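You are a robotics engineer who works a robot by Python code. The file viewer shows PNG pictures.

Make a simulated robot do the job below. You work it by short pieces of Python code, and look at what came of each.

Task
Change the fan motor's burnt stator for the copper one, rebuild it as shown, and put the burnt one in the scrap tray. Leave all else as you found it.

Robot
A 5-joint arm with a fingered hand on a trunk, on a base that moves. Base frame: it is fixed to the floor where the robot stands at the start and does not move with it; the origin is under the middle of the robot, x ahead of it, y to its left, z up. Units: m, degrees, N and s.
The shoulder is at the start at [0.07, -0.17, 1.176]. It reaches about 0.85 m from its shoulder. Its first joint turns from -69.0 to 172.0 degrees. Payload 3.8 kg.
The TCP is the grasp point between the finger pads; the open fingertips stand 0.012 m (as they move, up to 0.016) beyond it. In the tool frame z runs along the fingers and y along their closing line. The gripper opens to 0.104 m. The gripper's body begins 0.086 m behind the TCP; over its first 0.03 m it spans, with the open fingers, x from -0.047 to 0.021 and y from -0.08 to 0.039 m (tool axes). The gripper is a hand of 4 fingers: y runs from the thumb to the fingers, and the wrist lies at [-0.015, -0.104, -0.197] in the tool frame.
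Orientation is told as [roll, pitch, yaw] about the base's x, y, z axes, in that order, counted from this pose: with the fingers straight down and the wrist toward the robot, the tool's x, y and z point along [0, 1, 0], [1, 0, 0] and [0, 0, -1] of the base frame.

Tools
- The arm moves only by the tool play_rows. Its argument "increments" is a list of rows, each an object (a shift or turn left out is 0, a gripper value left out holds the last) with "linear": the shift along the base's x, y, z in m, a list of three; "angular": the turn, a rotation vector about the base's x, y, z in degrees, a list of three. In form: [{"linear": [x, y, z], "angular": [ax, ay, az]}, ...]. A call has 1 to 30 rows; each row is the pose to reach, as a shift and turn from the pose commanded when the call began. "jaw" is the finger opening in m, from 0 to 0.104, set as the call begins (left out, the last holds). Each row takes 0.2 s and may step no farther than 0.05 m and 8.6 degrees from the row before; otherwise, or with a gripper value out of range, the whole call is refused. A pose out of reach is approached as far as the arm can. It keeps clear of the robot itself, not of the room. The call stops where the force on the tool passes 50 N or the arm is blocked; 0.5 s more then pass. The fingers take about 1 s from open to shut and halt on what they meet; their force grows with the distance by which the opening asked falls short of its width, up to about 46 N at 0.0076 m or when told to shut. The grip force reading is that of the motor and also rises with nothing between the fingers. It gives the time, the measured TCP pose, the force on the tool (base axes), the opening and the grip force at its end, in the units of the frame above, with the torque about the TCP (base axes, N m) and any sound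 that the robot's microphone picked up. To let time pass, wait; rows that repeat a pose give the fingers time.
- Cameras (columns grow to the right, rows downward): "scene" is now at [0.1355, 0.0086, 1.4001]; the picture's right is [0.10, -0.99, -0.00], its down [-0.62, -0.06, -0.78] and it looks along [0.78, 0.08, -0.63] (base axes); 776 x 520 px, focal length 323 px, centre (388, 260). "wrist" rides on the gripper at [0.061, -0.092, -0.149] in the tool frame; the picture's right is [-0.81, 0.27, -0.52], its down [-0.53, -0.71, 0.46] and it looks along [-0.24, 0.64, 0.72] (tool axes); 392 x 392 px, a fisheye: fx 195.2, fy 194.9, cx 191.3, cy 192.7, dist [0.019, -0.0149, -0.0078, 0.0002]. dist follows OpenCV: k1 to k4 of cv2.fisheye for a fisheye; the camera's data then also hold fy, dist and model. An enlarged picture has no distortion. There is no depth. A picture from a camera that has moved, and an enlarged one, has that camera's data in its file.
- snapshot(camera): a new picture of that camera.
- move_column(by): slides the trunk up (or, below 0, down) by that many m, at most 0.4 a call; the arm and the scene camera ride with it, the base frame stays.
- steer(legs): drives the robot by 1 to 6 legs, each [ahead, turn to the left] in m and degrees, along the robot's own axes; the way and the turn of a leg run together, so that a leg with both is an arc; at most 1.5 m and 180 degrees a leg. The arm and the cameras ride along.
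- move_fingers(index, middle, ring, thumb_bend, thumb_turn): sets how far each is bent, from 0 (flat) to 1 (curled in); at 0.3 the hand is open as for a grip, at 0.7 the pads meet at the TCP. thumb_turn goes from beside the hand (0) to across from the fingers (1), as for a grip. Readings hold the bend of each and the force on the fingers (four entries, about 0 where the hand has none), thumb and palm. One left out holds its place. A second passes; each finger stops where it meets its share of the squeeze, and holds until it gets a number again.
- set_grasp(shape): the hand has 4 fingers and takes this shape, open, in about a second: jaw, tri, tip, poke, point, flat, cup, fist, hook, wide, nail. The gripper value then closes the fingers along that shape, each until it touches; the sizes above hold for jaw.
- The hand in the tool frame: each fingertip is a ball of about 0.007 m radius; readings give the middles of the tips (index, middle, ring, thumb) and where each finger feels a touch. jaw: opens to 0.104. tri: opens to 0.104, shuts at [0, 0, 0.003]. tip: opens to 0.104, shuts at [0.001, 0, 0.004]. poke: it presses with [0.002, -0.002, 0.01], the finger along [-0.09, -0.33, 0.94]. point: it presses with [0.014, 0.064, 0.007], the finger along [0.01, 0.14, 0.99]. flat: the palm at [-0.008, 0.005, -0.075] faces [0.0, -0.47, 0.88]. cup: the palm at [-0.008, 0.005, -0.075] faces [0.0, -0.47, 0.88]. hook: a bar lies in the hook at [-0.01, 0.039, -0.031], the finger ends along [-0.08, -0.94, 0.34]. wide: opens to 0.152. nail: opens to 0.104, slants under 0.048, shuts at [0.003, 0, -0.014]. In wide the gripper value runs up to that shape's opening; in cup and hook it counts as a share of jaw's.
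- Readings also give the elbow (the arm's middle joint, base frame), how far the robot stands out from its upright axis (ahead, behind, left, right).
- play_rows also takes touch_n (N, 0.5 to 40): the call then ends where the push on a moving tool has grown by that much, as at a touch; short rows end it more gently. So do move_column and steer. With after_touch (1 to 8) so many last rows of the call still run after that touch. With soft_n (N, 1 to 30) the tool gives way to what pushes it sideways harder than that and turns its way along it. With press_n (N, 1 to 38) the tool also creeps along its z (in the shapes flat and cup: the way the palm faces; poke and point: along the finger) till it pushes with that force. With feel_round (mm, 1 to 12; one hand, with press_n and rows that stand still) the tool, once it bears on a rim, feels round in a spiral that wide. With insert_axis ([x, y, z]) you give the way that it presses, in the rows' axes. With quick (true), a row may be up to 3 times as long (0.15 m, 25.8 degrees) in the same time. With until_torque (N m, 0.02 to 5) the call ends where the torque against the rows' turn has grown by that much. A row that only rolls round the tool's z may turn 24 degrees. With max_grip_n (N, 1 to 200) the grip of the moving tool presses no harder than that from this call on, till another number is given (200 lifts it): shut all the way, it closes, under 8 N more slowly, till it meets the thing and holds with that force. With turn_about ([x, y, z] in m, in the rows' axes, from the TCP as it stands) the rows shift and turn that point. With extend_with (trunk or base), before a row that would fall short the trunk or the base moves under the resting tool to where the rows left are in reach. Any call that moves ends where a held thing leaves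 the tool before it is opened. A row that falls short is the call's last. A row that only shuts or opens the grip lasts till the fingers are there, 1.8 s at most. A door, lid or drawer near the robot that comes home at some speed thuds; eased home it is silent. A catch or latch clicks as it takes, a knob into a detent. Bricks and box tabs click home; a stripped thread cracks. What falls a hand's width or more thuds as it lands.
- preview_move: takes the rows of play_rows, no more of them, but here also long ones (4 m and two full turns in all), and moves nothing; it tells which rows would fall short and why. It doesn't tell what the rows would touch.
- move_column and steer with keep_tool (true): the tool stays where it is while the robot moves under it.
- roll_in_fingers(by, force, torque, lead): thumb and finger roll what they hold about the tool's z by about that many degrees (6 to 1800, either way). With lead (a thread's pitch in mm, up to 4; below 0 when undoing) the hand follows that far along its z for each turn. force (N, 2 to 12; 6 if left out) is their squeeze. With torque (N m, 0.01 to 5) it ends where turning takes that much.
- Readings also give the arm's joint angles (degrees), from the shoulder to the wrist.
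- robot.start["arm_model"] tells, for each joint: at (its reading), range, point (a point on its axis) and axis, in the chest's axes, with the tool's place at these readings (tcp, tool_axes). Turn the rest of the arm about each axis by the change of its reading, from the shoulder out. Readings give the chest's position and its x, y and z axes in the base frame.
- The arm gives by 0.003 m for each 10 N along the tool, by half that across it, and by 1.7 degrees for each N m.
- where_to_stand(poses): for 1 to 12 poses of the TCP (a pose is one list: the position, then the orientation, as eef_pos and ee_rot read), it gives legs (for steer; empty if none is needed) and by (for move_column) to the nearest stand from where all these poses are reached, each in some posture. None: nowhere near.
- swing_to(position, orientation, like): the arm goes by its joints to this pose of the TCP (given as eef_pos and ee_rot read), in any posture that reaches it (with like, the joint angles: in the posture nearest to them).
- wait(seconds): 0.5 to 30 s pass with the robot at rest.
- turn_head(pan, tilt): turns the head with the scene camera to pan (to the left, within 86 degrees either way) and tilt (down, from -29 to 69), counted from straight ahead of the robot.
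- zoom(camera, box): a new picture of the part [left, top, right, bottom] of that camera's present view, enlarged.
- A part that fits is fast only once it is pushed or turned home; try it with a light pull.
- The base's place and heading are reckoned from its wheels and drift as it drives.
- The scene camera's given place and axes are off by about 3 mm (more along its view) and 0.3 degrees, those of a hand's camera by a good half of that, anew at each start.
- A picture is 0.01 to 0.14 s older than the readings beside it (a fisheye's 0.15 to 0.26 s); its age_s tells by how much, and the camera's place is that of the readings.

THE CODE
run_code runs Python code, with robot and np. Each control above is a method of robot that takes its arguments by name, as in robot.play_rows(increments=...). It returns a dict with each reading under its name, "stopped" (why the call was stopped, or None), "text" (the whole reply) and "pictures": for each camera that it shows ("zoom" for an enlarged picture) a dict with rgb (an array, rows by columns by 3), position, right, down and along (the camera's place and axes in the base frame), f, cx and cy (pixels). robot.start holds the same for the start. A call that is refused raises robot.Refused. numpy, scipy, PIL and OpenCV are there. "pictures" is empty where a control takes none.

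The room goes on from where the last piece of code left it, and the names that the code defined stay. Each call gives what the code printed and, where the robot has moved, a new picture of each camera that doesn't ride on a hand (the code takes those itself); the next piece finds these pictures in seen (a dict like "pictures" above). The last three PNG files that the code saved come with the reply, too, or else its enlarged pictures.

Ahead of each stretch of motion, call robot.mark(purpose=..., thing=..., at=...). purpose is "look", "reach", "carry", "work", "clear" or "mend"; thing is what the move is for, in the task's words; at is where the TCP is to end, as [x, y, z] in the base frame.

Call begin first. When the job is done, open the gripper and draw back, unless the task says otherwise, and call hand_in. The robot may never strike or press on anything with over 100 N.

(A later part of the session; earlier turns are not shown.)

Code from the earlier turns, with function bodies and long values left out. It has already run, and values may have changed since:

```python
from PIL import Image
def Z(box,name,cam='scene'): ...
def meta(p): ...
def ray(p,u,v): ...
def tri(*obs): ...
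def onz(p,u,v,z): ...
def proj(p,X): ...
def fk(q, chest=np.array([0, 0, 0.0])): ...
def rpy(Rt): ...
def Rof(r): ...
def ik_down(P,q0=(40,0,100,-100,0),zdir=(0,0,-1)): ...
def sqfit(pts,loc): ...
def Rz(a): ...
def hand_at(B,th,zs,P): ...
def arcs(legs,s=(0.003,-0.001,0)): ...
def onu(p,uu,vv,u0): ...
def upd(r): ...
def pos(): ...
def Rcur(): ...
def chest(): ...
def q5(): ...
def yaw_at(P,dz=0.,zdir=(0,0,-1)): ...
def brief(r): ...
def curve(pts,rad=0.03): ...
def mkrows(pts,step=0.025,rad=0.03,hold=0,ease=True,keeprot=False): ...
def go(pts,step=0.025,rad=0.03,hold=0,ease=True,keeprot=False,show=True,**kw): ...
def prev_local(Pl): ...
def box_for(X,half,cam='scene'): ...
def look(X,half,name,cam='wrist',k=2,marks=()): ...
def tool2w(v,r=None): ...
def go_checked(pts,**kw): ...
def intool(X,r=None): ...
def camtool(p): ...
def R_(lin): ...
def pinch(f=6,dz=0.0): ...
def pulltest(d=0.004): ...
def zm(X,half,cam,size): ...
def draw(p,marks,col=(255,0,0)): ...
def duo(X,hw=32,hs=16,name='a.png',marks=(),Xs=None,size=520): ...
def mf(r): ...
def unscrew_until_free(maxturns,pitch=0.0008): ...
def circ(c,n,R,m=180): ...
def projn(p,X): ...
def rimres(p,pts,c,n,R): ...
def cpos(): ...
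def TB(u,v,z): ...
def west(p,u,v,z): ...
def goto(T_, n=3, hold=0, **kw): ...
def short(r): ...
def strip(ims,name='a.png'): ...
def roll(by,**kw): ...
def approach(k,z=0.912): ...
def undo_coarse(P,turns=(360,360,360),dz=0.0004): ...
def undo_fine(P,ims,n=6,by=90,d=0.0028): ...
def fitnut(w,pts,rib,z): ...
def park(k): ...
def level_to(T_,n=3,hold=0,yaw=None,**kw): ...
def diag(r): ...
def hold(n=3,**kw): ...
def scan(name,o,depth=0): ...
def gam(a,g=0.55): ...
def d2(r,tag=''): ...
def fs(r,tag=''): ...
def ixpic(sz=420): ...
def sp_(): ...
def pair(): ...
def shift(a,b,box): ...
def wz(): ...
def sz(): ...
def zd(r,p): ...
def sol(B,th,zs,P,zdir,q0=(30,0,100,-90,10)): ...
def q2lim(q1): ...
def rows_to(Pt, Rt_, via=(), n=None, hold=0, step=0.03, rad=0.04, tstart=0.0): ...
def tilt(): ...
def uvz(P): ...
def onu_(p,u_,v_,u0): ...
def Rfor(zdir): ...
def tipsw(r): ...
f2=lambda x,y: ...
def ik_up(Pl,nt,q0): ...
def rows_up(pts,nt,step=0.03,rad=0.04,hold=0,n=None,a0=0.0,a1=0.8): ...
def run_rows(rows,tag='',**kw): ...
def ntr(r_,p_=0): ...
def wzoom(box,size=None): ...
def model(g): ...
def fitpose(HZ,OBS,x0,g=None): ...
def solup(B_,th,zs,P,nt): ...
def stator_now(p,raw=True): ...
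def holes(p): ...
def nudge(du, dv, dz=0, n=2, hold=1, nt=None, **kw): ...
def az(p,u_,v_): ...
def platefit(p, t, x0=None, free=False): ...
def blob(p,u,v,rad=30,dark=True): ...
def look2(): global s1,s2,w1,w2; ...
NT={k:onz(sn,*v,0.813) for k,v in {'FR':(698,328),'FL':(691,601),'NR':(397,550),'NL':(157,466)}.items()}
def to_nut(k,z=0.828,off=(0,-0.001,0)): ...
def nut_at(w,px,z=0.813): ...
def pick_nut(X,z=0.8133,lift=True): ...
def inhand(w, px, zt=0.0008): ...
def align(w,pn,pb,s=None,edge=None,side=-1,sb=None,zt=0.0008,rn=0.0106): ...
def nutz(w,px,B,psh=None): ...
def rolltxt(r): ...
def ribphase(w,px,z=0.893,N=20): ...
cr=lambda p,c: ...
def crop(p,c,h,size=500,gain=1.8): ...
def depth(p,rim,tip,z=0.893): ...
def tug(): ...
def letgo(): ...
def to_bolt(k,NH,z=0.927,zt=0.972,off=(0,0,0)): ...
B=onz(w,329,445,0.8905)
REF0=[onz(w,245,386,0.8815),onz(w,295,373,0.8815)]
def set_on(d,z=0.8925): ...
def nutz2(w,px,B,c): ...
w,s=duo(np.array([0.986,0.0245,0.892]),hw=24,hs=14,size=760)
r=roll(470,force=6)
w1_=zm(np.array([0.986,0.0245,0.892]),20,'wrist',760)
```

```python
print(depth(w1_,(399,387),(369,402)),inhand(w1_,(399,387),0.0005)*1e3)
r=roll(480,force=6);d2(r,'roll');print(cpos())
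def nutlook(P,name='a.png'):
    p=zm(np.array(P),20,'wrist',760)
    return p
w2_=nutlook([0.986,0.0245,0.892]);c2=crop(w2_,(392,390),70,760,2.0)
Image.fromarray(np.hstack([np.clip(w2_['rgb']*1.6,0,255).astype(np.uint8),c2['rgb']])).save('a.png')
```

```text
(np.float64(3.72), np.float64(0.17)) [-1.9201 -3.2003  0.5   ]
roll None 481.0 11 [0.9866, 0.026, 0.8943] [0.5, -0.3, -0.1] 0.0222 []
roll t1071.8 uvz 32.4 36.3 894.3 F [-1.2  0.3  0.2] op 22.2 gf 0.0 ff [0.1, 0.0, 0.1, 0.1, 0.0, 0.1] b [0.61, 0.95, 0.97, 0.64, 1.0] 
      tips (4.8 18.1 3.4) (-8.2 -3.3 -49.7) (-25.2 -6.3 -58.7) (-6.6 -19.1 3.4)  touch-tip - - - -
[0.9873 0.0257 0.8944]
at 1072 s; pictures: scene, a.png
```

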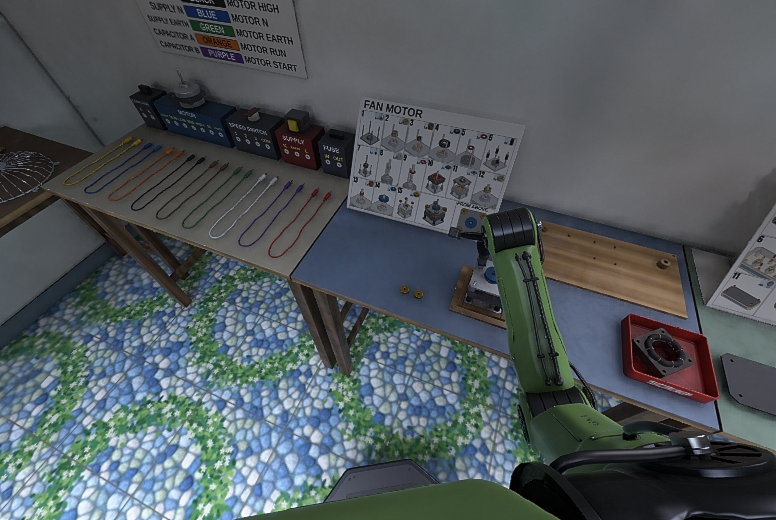

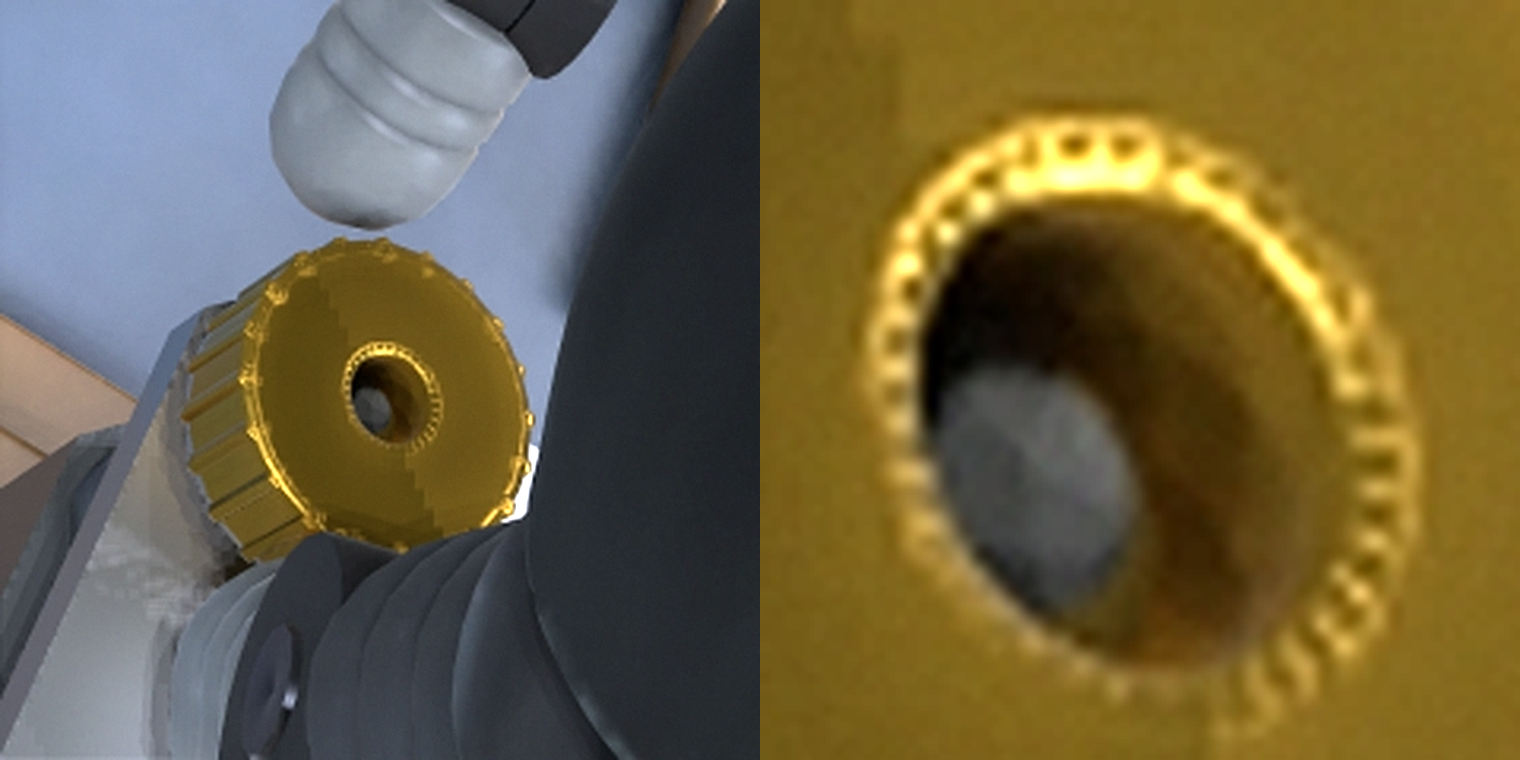

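```python
print(depth(c2,(384,422),(270,487)))
r=upd(robot.play_rows(increments=[R_([0.0003,-0.0003,-0.0007])]));d2(r,'lower');print(cpos())
r=roll(350,force=7);d2(r,'roll');print(cpos())
w3_=nutlook([0.986,0.0245,0.892]);c3=crop(w3_,(388,396),70,760,2.0)
Image.fromarray(np.hstack([np.clip(w3_['rgb']*1.6,0,255).astype(np.uint8),c3['rgb']])).save('a.png')
```

```text
(np.float64(2.68), np.float64(0.04))
lower t1072.3 uvz 34.5 37.4 893.5 F [ 0.3 -0.8 -0.2] op 23.6 gf 0.0 ff [0.1, 0.1, 0.1, 0.0, 0.1, 0.0] b [0.6, 0.93, 0.95, 0.62, 1.0] 
      tips (-0.3 18.9 4.9) (-7.6 -3.0 -46.9) (-25.4 -6.8 -55.7) (-0.9 -19.3 3.0)  touch-tip - - - -
[0.989  0.0258 0.8938]
roll None 348.0 8 [0.9892, 0.0264, 0.8934] [-0.6, -0.3, -0.6] 0.022 []
roll t1091.2 uvz 34.9 37.2 893.4 F [-1.2  0.7 -0.1] op 22.0 gf 0.1 ff [0.0, 0.0, 0.1, 0.1, 0.1, 0.0] b [0.62, 0.94, 0.96, 0.63, 1.0] 
      tips (3.9 17.2 4.8) (-8.2 -3.1 -49.0) (-25.3 -5.6 -57.0) (-3.2 -21.6 4.5)  touch-tip - - - -
[0.9892 0.0255 0.8937]
at 1091 s; pictures: scene, a.png
```

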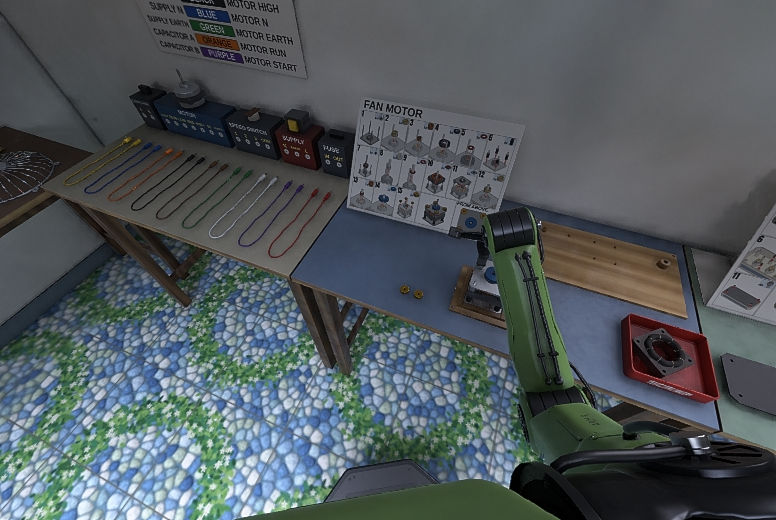

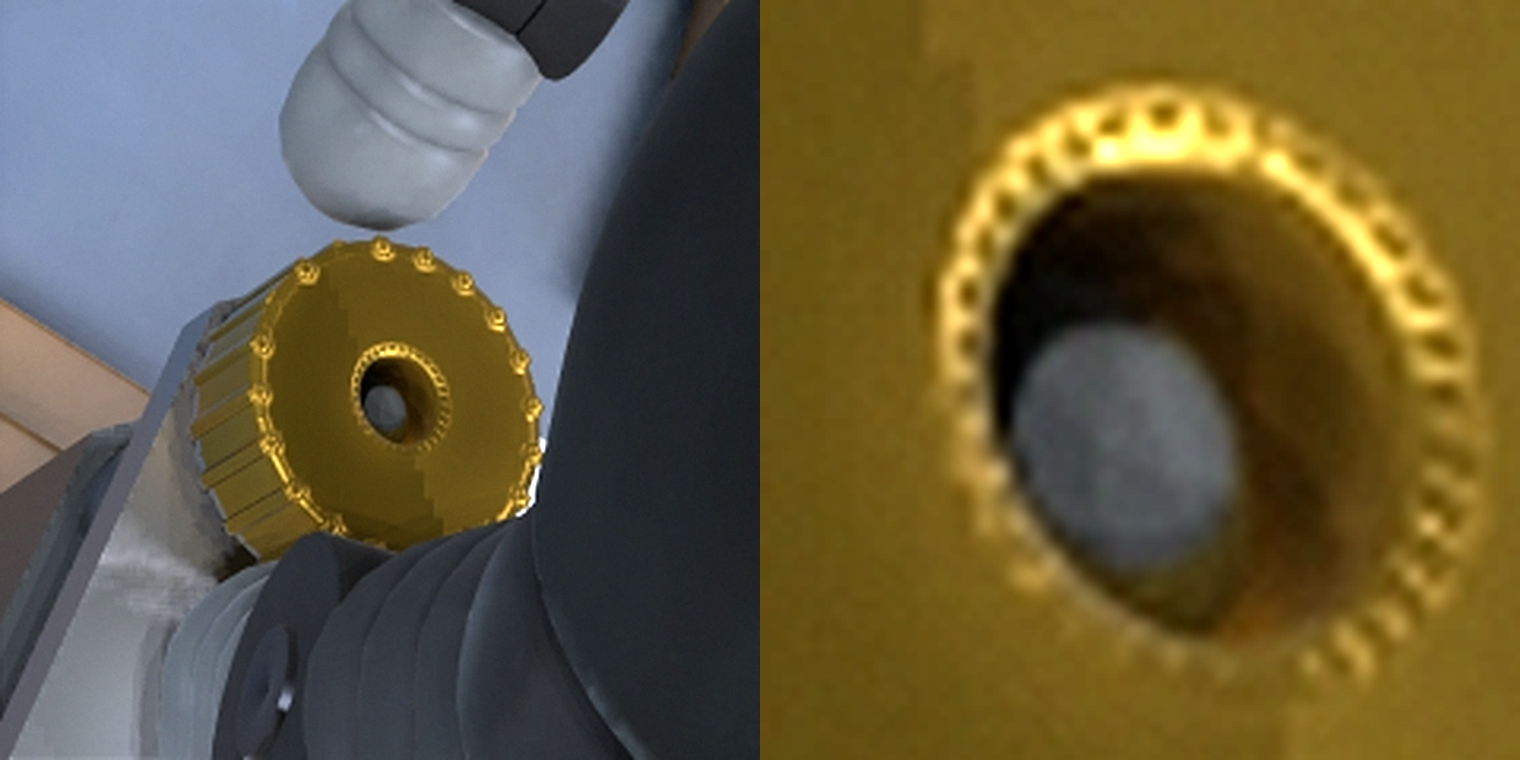

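```python
print(depth(c3,(453,395),(365,447)),ribphase(w3_,(401,399)))
r=roll(80,force=8);d2(r,'roll');print(cpos())
w4_=nutlook([0.986,0.0245,0.892]);c4=crop(w4_,(398,398),70,760,2.0);print(ribphase(w4_,(401,399)))
Image.fromarray(np.hstack([np.clip(w4_['rgb']*1.6,0,255).astype(np.uint8),c4['rgb']])).save('a.png')
```

```text
(np.float64(2.08), np.float64(0.0)) (1.2, 20, 3100)
roll None 79.0 3 [0.9891, 0.0265, 0.8931] [0.1, 0.6, 0.3] 0.0217 []
roll t1100.6 uvz 34.8 37.3 893.1 F [-0.   0.4  0.2] op 21.7 gf 0.1 ff [0.0, 0.1, 0.0, 0.0, 0.0, 0.0] b [0.63, 0.93, 0.95, 0.64, 1.0] 
      tips (7.0 16.1 3.9) (-8.6 -2.6 -47.8) (-25.4 -6.5 -55.3) (-6.1 -21.7 2.5)  touch-tip - - - -
[0.9891 0.0257 0.8934]
(7.99, 20, 3425)
at 1101 s; pictures: scene, a.png
```

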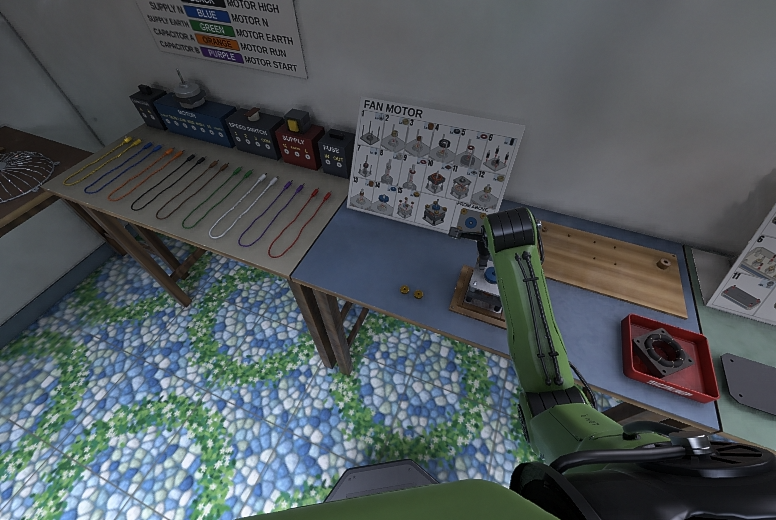

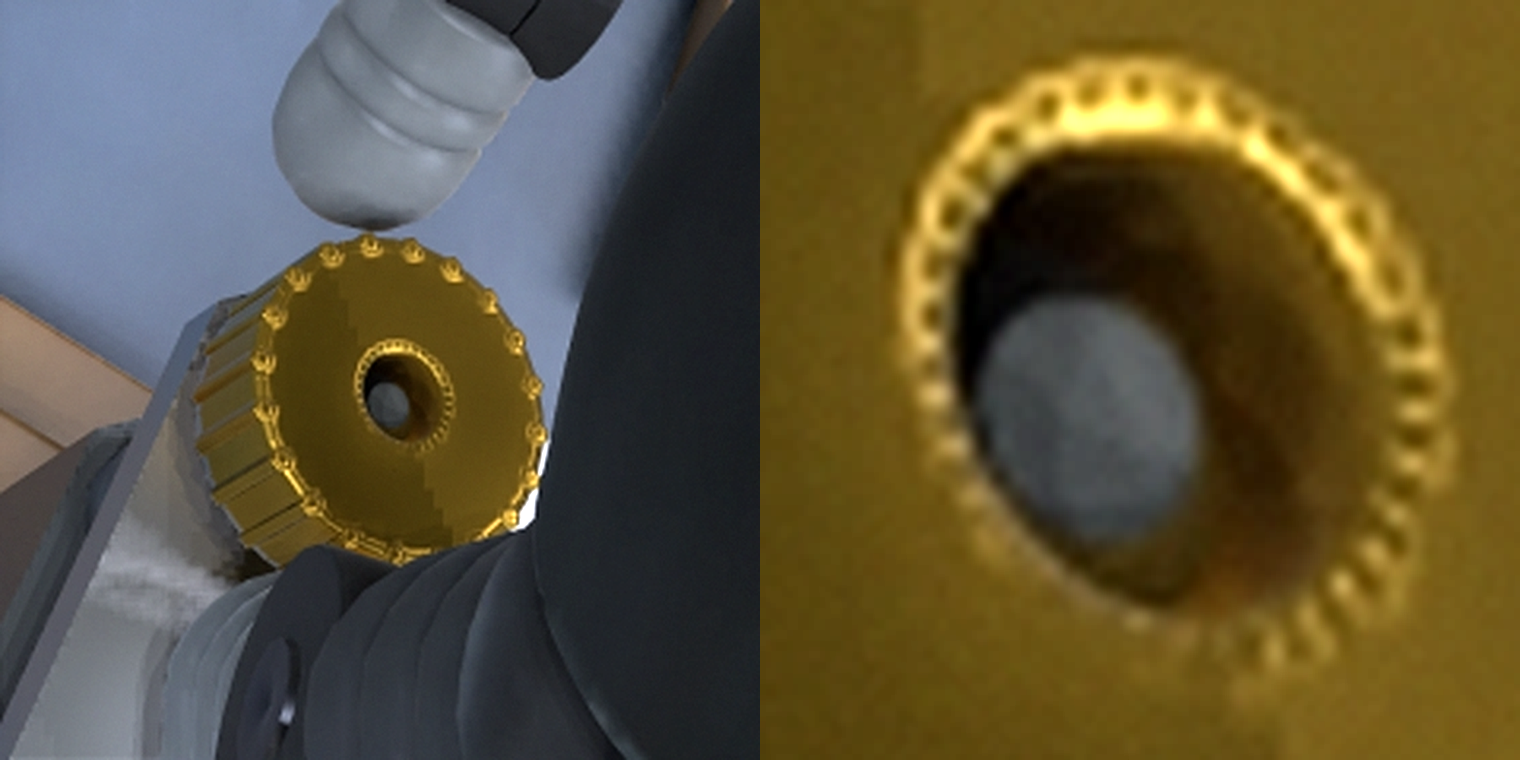

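```python
print(depth(c4,(416,365),(328.5,418)),ribphase(w4_,(405,396)))
r=roll(40,force=8);d2(r,'roll')
w5_=nutlook([0.986,0.0245,0.892]);print(ribphase(w5_,(405,396)))
r=tug()
w6_=nutlook([0.986,0.0245,0.892])
Image.fromarray(np.clip(np.hstack([w5_['rgb'],w6_['rgb']])*1.6,0,255).astype(np.uint8)).save('a.png')
```

```text
(np.float64(2.07), np.float64(0.01)) (8.4, 20, 3468)
roll None 39.0 3 [0.9891, 0.0268, 0.8931] [0.5, -0.4, -0.4] 0.0205 []
roll t1110.2 uvz 34.7 37.5 893.1 F [0.2 0.3 0.2] op 20.5 gf 0.1 ff [0.0, 0.0, 0.0, 0.1, 0.0, 0.0] b [0.63, 0.94, 0.95, 0.64, 1.0] 
      tips (7.0 16.1 3.9) (-8.4 -2.9 -47.9) (-25.4 -6.5 -55.3) (-6.5 -20.6 2.3)  touch-tip - - - -
(5.7, 20, 2772)
pinch t1111.7 uvz 33.7 36.7 892.8 F [-1.4  0.9 -0.2] op 11.8 gf 7.8 ff [8.3, 0.0, 0.0, 0.0, 9.2, 0.0] b [0.65, 0.98, 0.99, 0.64, 1.0] 
      tips (1.3 11.3 3.7) (-7.6 -2.5 -54.4) (-25.0 -7.5 -62.0) (-0.5 -17.4 2.6)  touch-tip (-0.9 -3.1 0.1) - - (0.7 4.5 -0.1)
pull t1113.0 uvz 34.4 37.2 893.4 F [-0.7  1.  -3.2] op 11.7 gf 8.0 ff [7.6, 0.0, 0.0, 0.0, 8.8, 0.0] b [0.65, 1.0, 1.0, 0.64, 1.0] 
      tips (0.6 12.3 3.9) (-8.0 -2.6 -58.5) (-25.0 -4.5 -66.5) (-0.5 -17.4 2.6)  touch-tip (-0.4 -3.7 0.3) - - (0.4 4.5 -0.2)
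at 1113 s; pictures: scene, a.png
```

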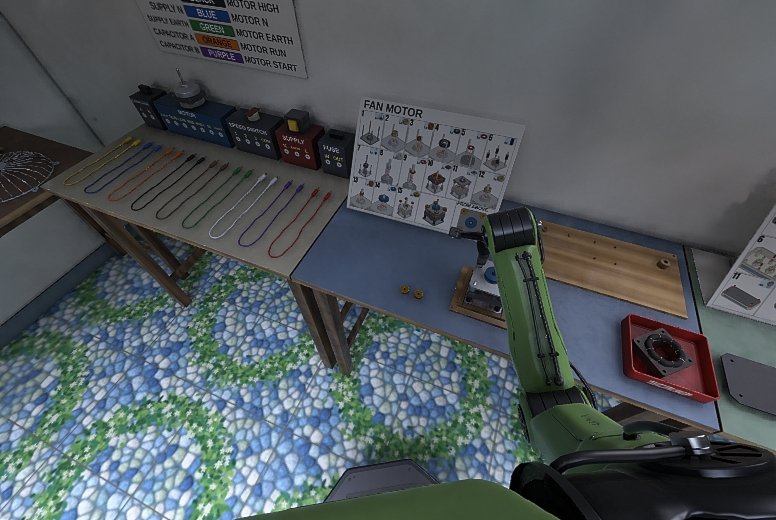

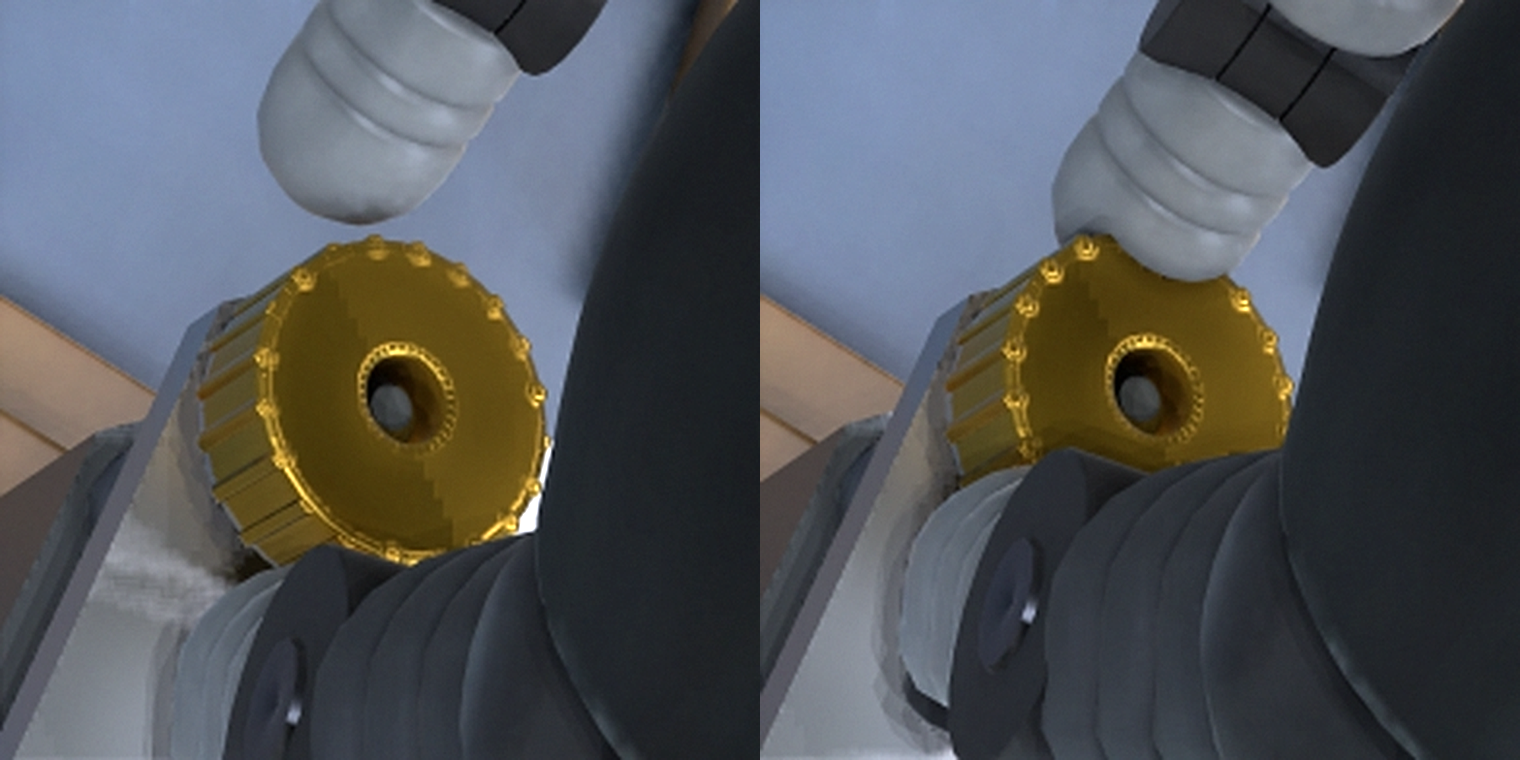

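```python
r=letgo();d2(r,'let go')
def to_nut(k,z=0.828,off=(0,-0.001,0),zt=0.968):
    Q=NT[k]+off;p0=pos()
    robot.mark(purpose='reach',thing='brass thumb nut',at=[Q[0],Q[1],0.8135])
    mid=p0+(Q-p0)*0.6
    r=go_checked([[p0[0],p0[1],zt],[mid[0],mid[1],zt],[Q[0],Q[1],0.90],[Q[0],Q[1],z]],step=0.032,rad=0.03,hold=2,show=False,jaw=0.034);d2(r,'over nut');print(r['ee_rot'])
    return duo(NT[k],hw=34,hs=14,size=700,marks=[cpos()*[1,1,0]+[0,0,0.813]])
w,s=to_nut('NR',off=(-0.0003,-0.0025,0),zt=0.96)
```

```text
let go t1115.5 uvz 35.0 37.7 906.7 F [ 1.3 -0.4 -0.1] op 33.6 gf 0.1 ff [0.0, 0.0, 0.0, 0.0, 0.1, 0.0] b [0.56, 0.93, 0.95, 0.59, 1.0] 
      tips (-0.3 23.9 3.4) (-7.9 -3.7 -46.4) (-25.5 -7.1 -54.8) (-0.1 -25.0 3.4)  touch-tip - - - -
over nut t1118.6 uvz -62.5 146.0 827.6 F [ 0.4 -0.4 -0.1] op 33.6 gf 0.0 ff [0.0, 0.0, 0.0, 0.1, 0.1, 0.0] b [0.57, 0.93, 0.95, 0.59, 1.0] 
      tips (-0.3 23.9 3.4) (-7.9 -3.7 -46.4) (-25.5 -7.1 -54.8) (-0.1 -25.0 3.4)  touch-tip - - - -
[-0.3, 0.0, 22.6]
at 1119 s; pictures: scene, a.png
```

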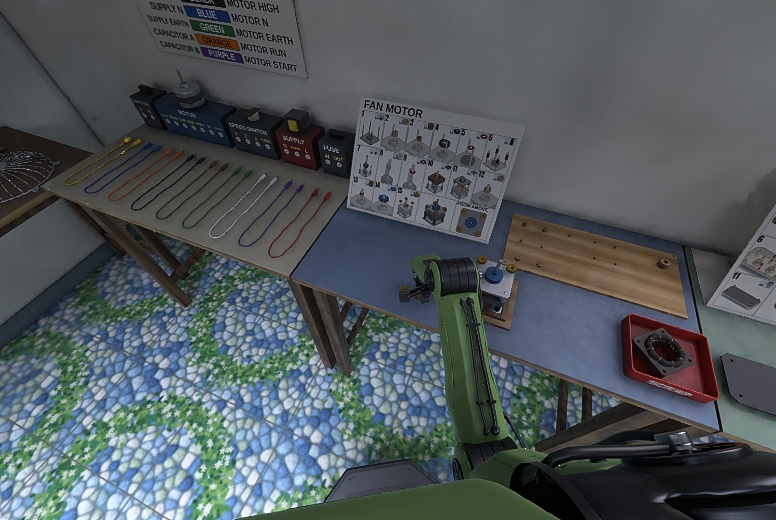

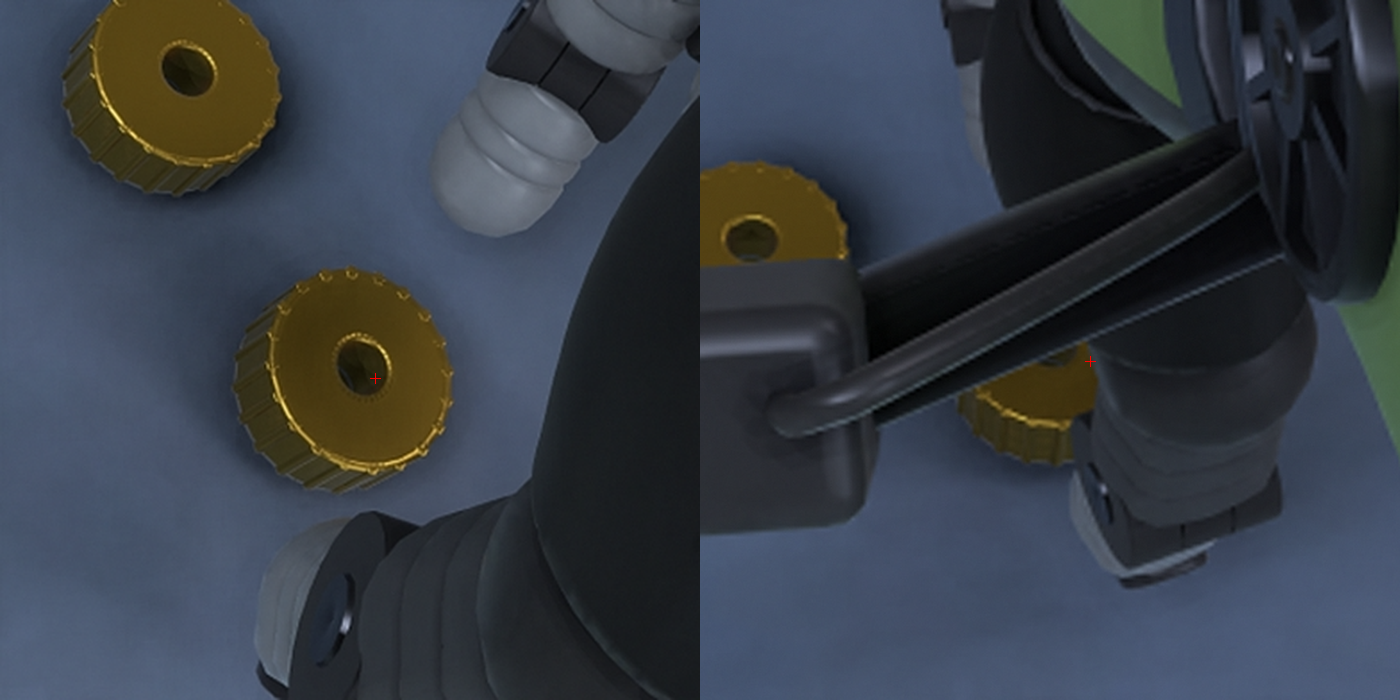

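```python
X=nut_at(w,(362,367))
r=pick_nut(X)
w,s=duo(pos(),hw=30,hs=14,size=700)
```

```text
nut [0.9155 0.1523 0.813 ] cam tcp [0.9136 0.1492 0.8294] cpos [0.9133 0.1501 0.8281] in tool mm [ 2.3  2.9 16.4]
down t1119.5 uvz -60.0 148.8 813.5 F [0.6 0.1 0.2] op 33.6 gf 0.2 ff [0.0, 0.0, 0.0, 0.0, 0.0, 0.0] b [0.57, 0.93, 0.95, 0.59, 1.0] 
      tips (-0.3 23.9 3.4) (-7.9 -3.7 -46.4) (-25.5 -7.1 -54.8) (-0.1 -25.0 3.4)  touch-tip - - - -
pinch t1121.4 uvz -59.8 148.7 813.7 F [0.2 0.  0.3] op 17.7 gf 5.9 ff [4.7, 0.1, 0.1, 0.1, 4.7, 0.0] b [0.63, 0.97, 1.0, 0.64, 1.0] 
      tips (-0.2 16.1 3.8) (-8.1 -2.8 -53.7) (-25.4 -7.1 -61.8) (0.1 -16.3 2.6)  touch-tip (-0.9 -5.7 0.2) - - (-1.1 6.7 0.5)
at 1121 s; pictures: scene, a.png
```

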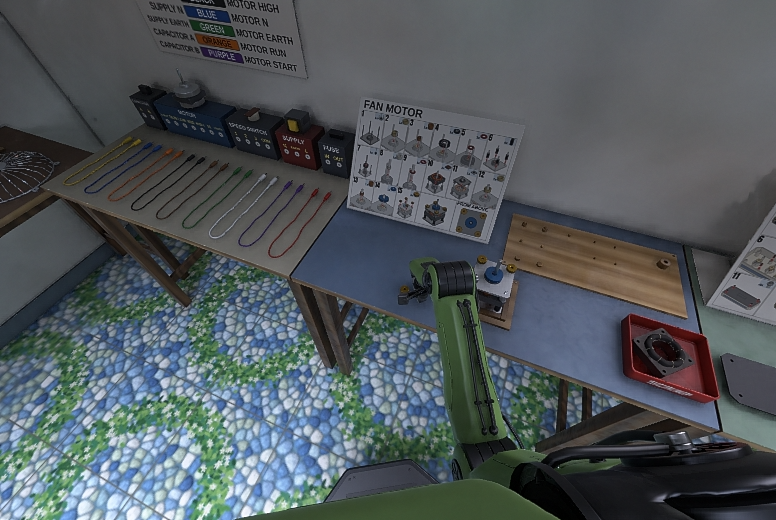

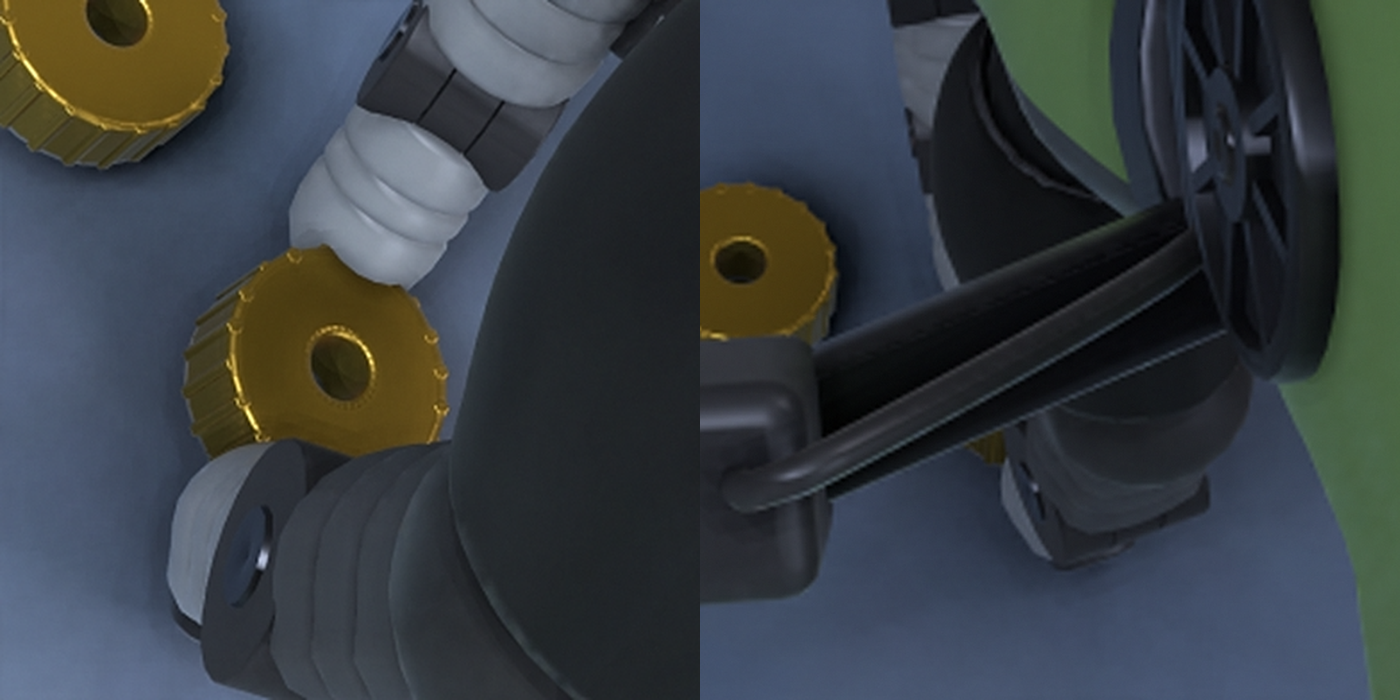

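```python
NH=inhand(w,(342,367));print(NH*1e3)
w,s=to_bolt('NR',NH,z=0.929,zt=0.968,off=(0,0.001,0))
```

```text
[ 0.4616 -2.89    0.8   ]
over bolt t1125.6 uvz -31.3 -30.1 930.3 F [-0.3 -0.4  0.2] op 18.6 gf 3.3 ff [2.4, 0.0, 0.1, 0.1, 2.5, 0.0] b [0.62, 0.97, 0.99, 0.63, 1.0] 
      tips (0.0 17.2 4.3) (-8.1 -4.0 -53.3) (-26.2 -6.6 -60.9) (1.4 -16.5 2.7)  touch-tip (-1.3 -6.1 -0.6) - - (-1.5 6.6 0.5)
[0.0, -0.3, -21.6] [ 0.9107 -0.029   0.9288] [ 0.9119 -0.0284  0.9303]
at 1126 s; pictures: scene, a.png
```

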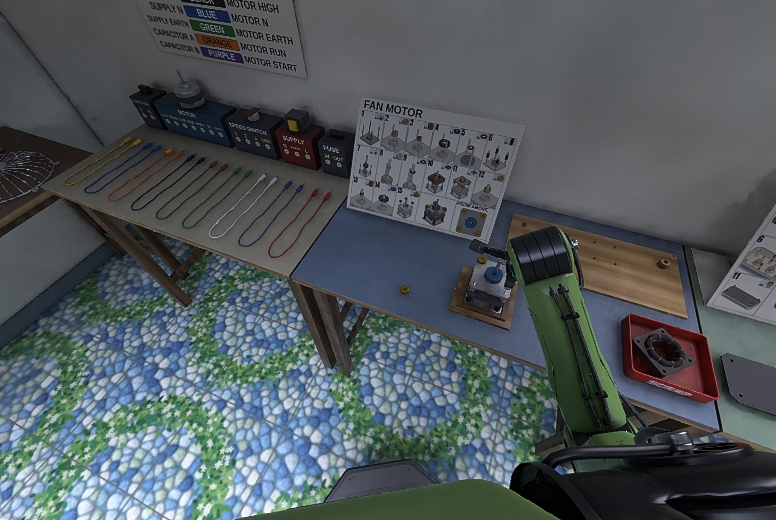

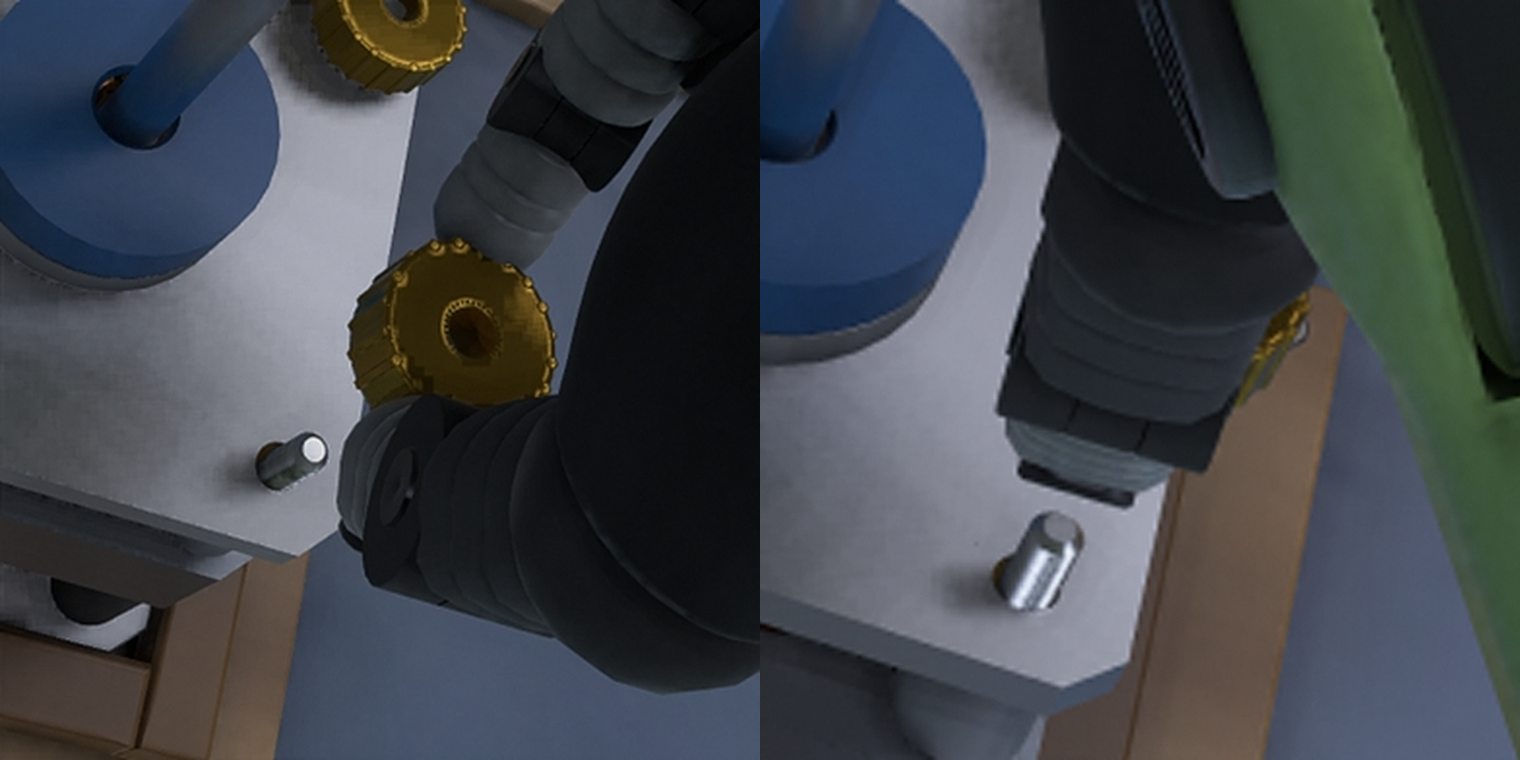

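```python
dd=align(w,(473,329),(314,449),s,(1309,308),-1,[(1059,528),(1034,584)])
w0,s0=w,s;B=onz(w,314,449,0.8905);REF0=[onz(w,295,558,0.8815),onz(w,135,107,0.893)]
T=cpos()+dd+[0.001,0.0004,0];T[2]=0.9055
r=goto(T,n=3,hold=2);d2(r,'low');print(T,cpos(),r['ee_rot'])
w,s=duo(pos()-[0,0,0.012],hw=44,hs=16,size=760)
```

```text
in hand [ 0.4 -2.4  0.8] wrist: bolt-nut xy mm [-2.31 -0.49] bolt [ 0.9074 -0.0282  0.8905]
  across wrist view -2.18 along -0.91 view dir [ 0.57 -0.82]
  across scene view -1.50 (wrist says -1.34) view dir [ 0.92 -0.38]
  best [-2.26 -0.64]
low t1126.8 uvz -33.6 -31.7 903.6 F [ 0.2 -0.  -0.5] op 18.6 gf 2.8 ff [2.6, 0.0, 0.1, 0.0, 2.6, 0.0] b [0.62, 0.97, 0.99, 0.63, 1.0] 
      tips (0.0 17.2 4.3) (-8.1 -4.0 -53.3) (-26.2 -6.6 -60.9) (0.1 -15.2 3.1)  touch-tip (-0.4 -5.4 -0.7) - - (-0.7 6.1 -0.4)
[ 0.9107 -0.0286  0.9055] [ 0.9102 -0.0295  0.904 ] [-0.1, -0.1, -20.0]
at 1127 s; pictures: scene, a.png
```

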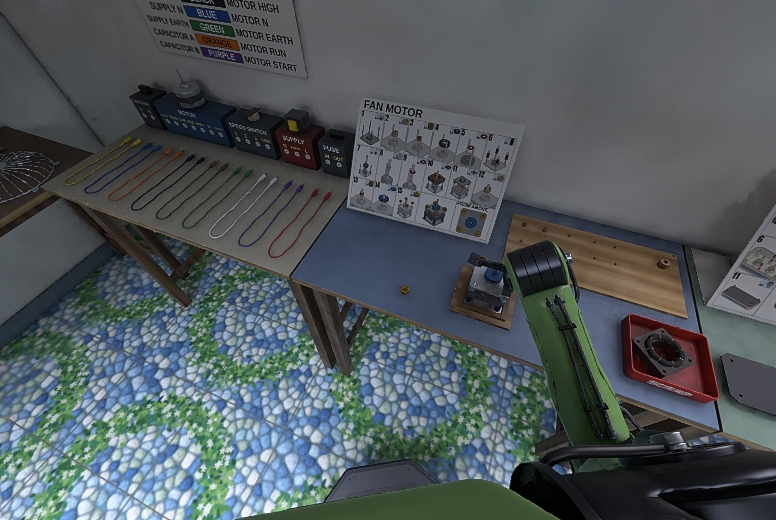

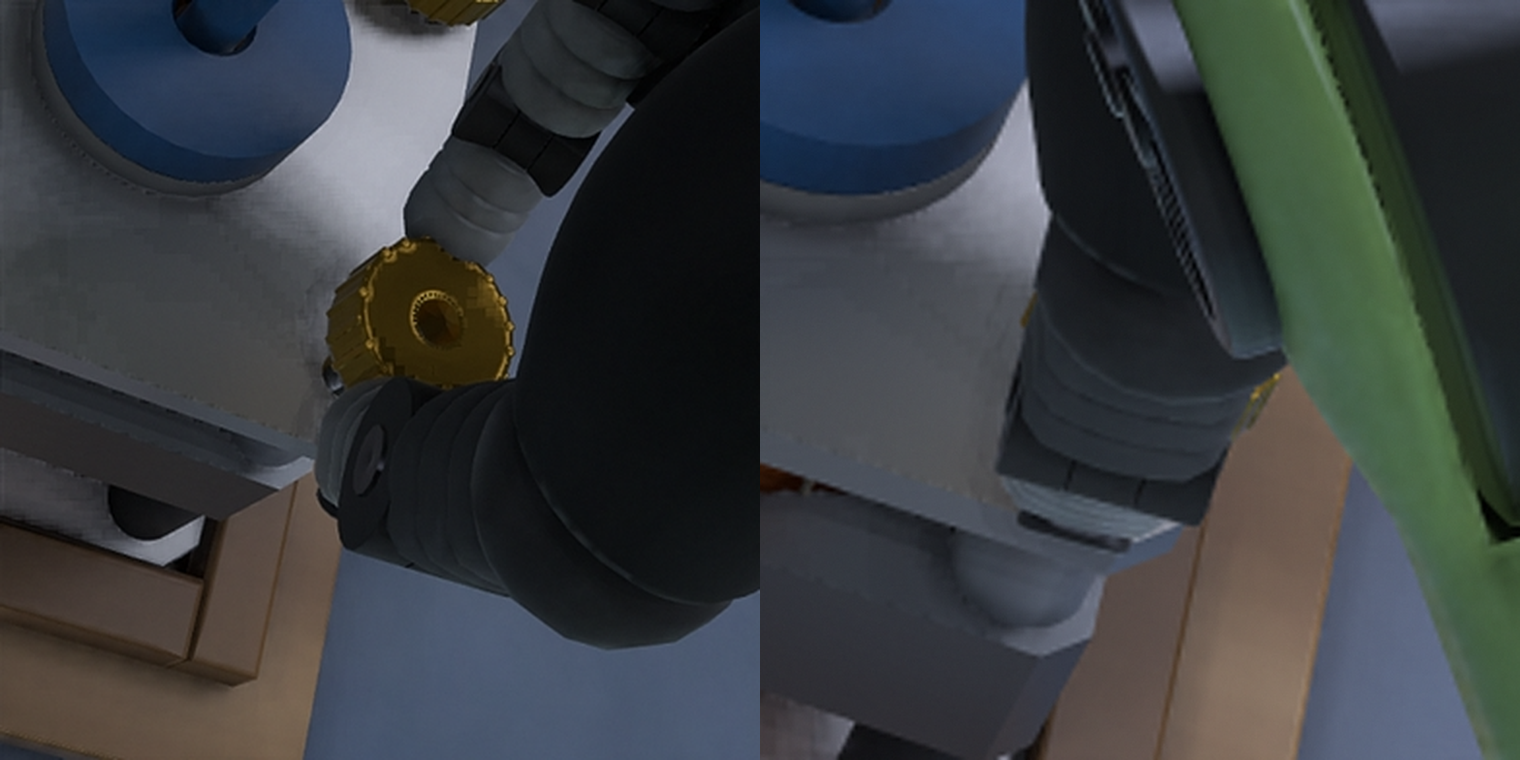

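```python
a,e=camtool(w);N=a+Rof(e)@inhand(w,(437,318));print('in hand',inhand(w,(437,318))*1e3)
c1=onz(w,203,579,0.825)-onz(w0,153,662,0.825);c2_=onz(w,322,372,0.8815)-onz(w0,256,462,0.8815);c3_=onz(w,217,521,0.86)-onz(w0,168,607,0.86)
print('raw',(B-N)[:2]*1e3,' jig',(B+c1-N)[:2]*1e3,' hole',(B+c2_-N)[:2]*1e3)
D=np.linalg.norm((N-s['position'])[:2]);ab=np.mean([az(s0,1059,528),az(s0,1034,584)]);cor=az(s,1111,554)-az(s0,1059,686)
print('scene across',np.radians(ab+cor-(az(s,1281,376)+az(s,1020,322))/2)*D*1e3,cor,np.radians(az(s,1020,322)-az(s,1281,376))*D*1e3)
```

```text
in hand [ 0.7932 -2.2102  0.8   ]
raw [-1.8639  0.2638]  jig [-0.7419  0.5609]  hole [-0.6937 -0.0254]
scene across 0.7355416636278221 0.018149327215049027 21.374502503867262
at 1127 s; pictures: none, as the robot has not moved
```

```python
r=set_on([-0.0005,0.0006])
w,s=duo(pos()-[0,0,0.006],hw=30,hs=14,size=760)
```

```text
down t1128.8 uvz -35.3 -32.5 897.2 F [-0.1  1.4  1.3] op 18.6 gf 2.8 ff [3.0, 0.1, 0.1, 0.0, 2.6, 0.1] b [0.62, 0.97, 0.99, 0.63, 1.0] stopped in row 8: the force on the tool changed by as much as was asked; the commanded pose now lies on the row's line, as far along as the tool got
      tips (0.0 17.2 4.3) (-8.1 -4.0 -53.3) (-26.2 -6.6 -60.9) (0.1 -15.2 3.1)  touch-tip (-1.5 -5.6 -1.0) - - (-1.7 5.8 0.8)
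[ 0.9079 -0.029   0.8969] None
at 1129 s; pictures: scene, a.png
```

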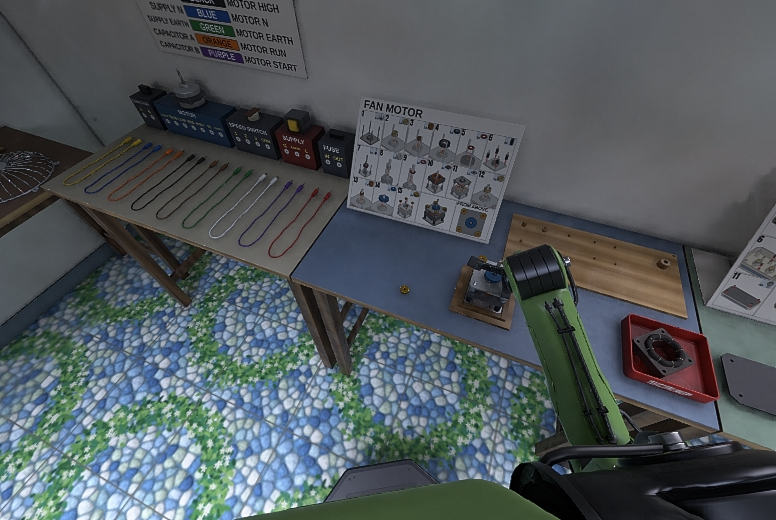

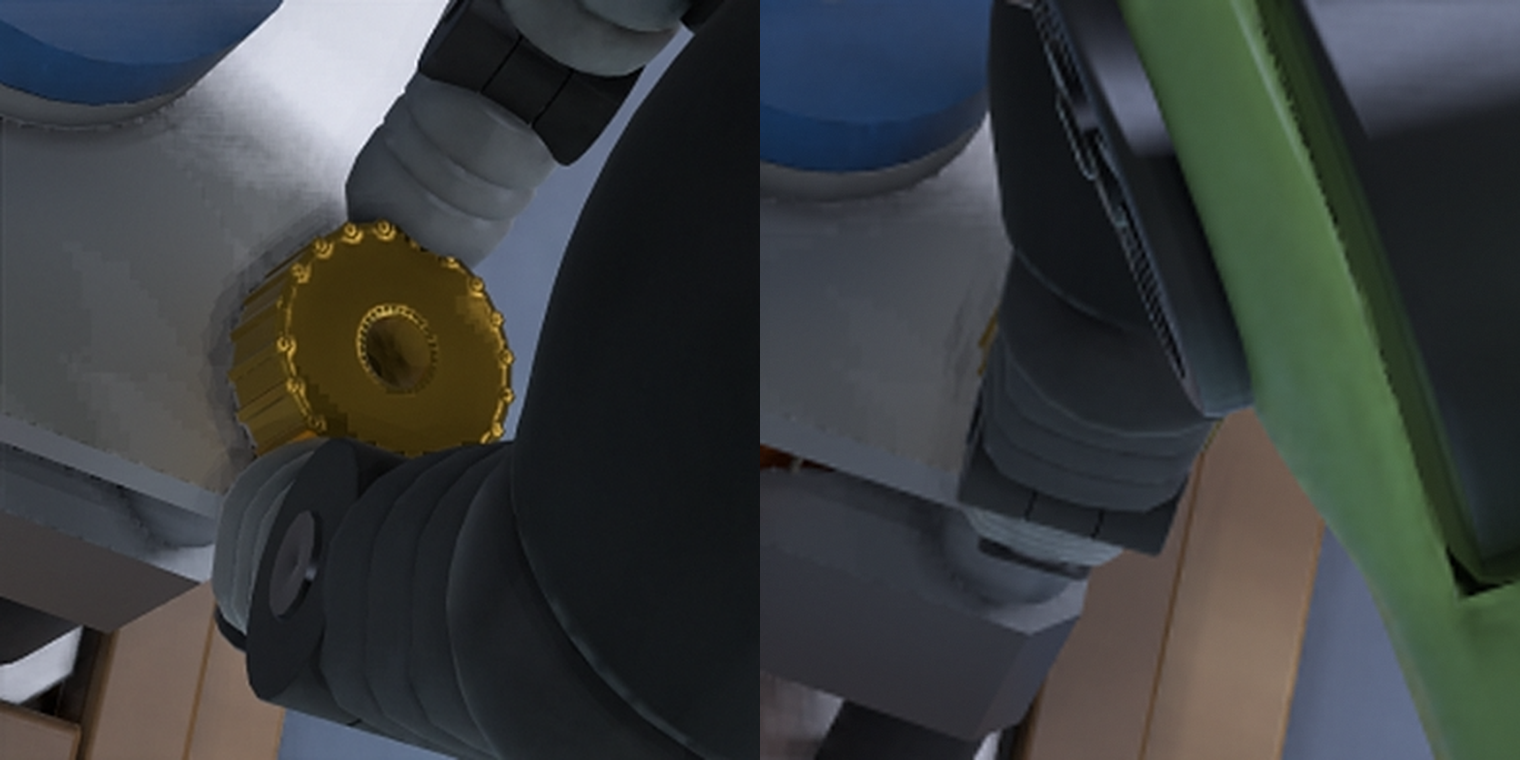

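```python
robot.mark(purpose='work',thing='brass thumb nut',at=[0.909,-0.029,0.894])
print(inhand(w,(397,349))*1e3)
r=upd(robot.play_rows(increments=[R_([0.0003,0.0006,-0.0005])]));d2(r,'bear')
r=roll(180,force=5);d2(r,'roll');print(cpos())
PN=[0.9075,-0.0285,0.892]
w1_=nutlook(PN);Image.fromarray(np.clip(w1_['rgb']*1.6,0,255).astype(np.uint8)).save('a.png')
```

```text
[ 0.6999 -2.0506  0.8   ]
bear t1129.4 uvz -34.7 -30.3 895.8 F [ 2.7 -0.3  0.6] op 18.7 gf 5.6 ff [5.1, 0.1, 0.0, 0.1, 2.1, 0.0] b [0.62, 0.97, 0.99, 0.63, 1.0] 
      tips (0.0 17.2 4.3) (-7.3 -4.8 -54.2) (-26.2 -6.6 -60.9) (-0.9 -15.3 2.0)  touch-tip (-0.2 -5.0 -0.4) - - (-0.2 6.7 0.0)
roll None 179.0 5 [0.9084, -0.0284, 0.8952] [-0.6, 0.0, 0.5] 0.0283 []
roll t1140.2 uvz -34.7 -31.3 895.2 F [-0.6  0.   0.5] op 28.3 gf 0.1 ff [0.1, 0.0, 0.0, 0.1, 0.1, 0.0] b [0.59, 0.93, 0.94, 0.61, 1.0] 
      tips (4.2 20.7 3.7) (-7.5 -2.7 -46.0) (-25.2 -5.6 -54.0) (-4.1 -18.8 2.5)  touch-tip - - - -
[ 0.9084 -0.0283  0.8956]
at 1140 s; pictures: scene, a.png
```

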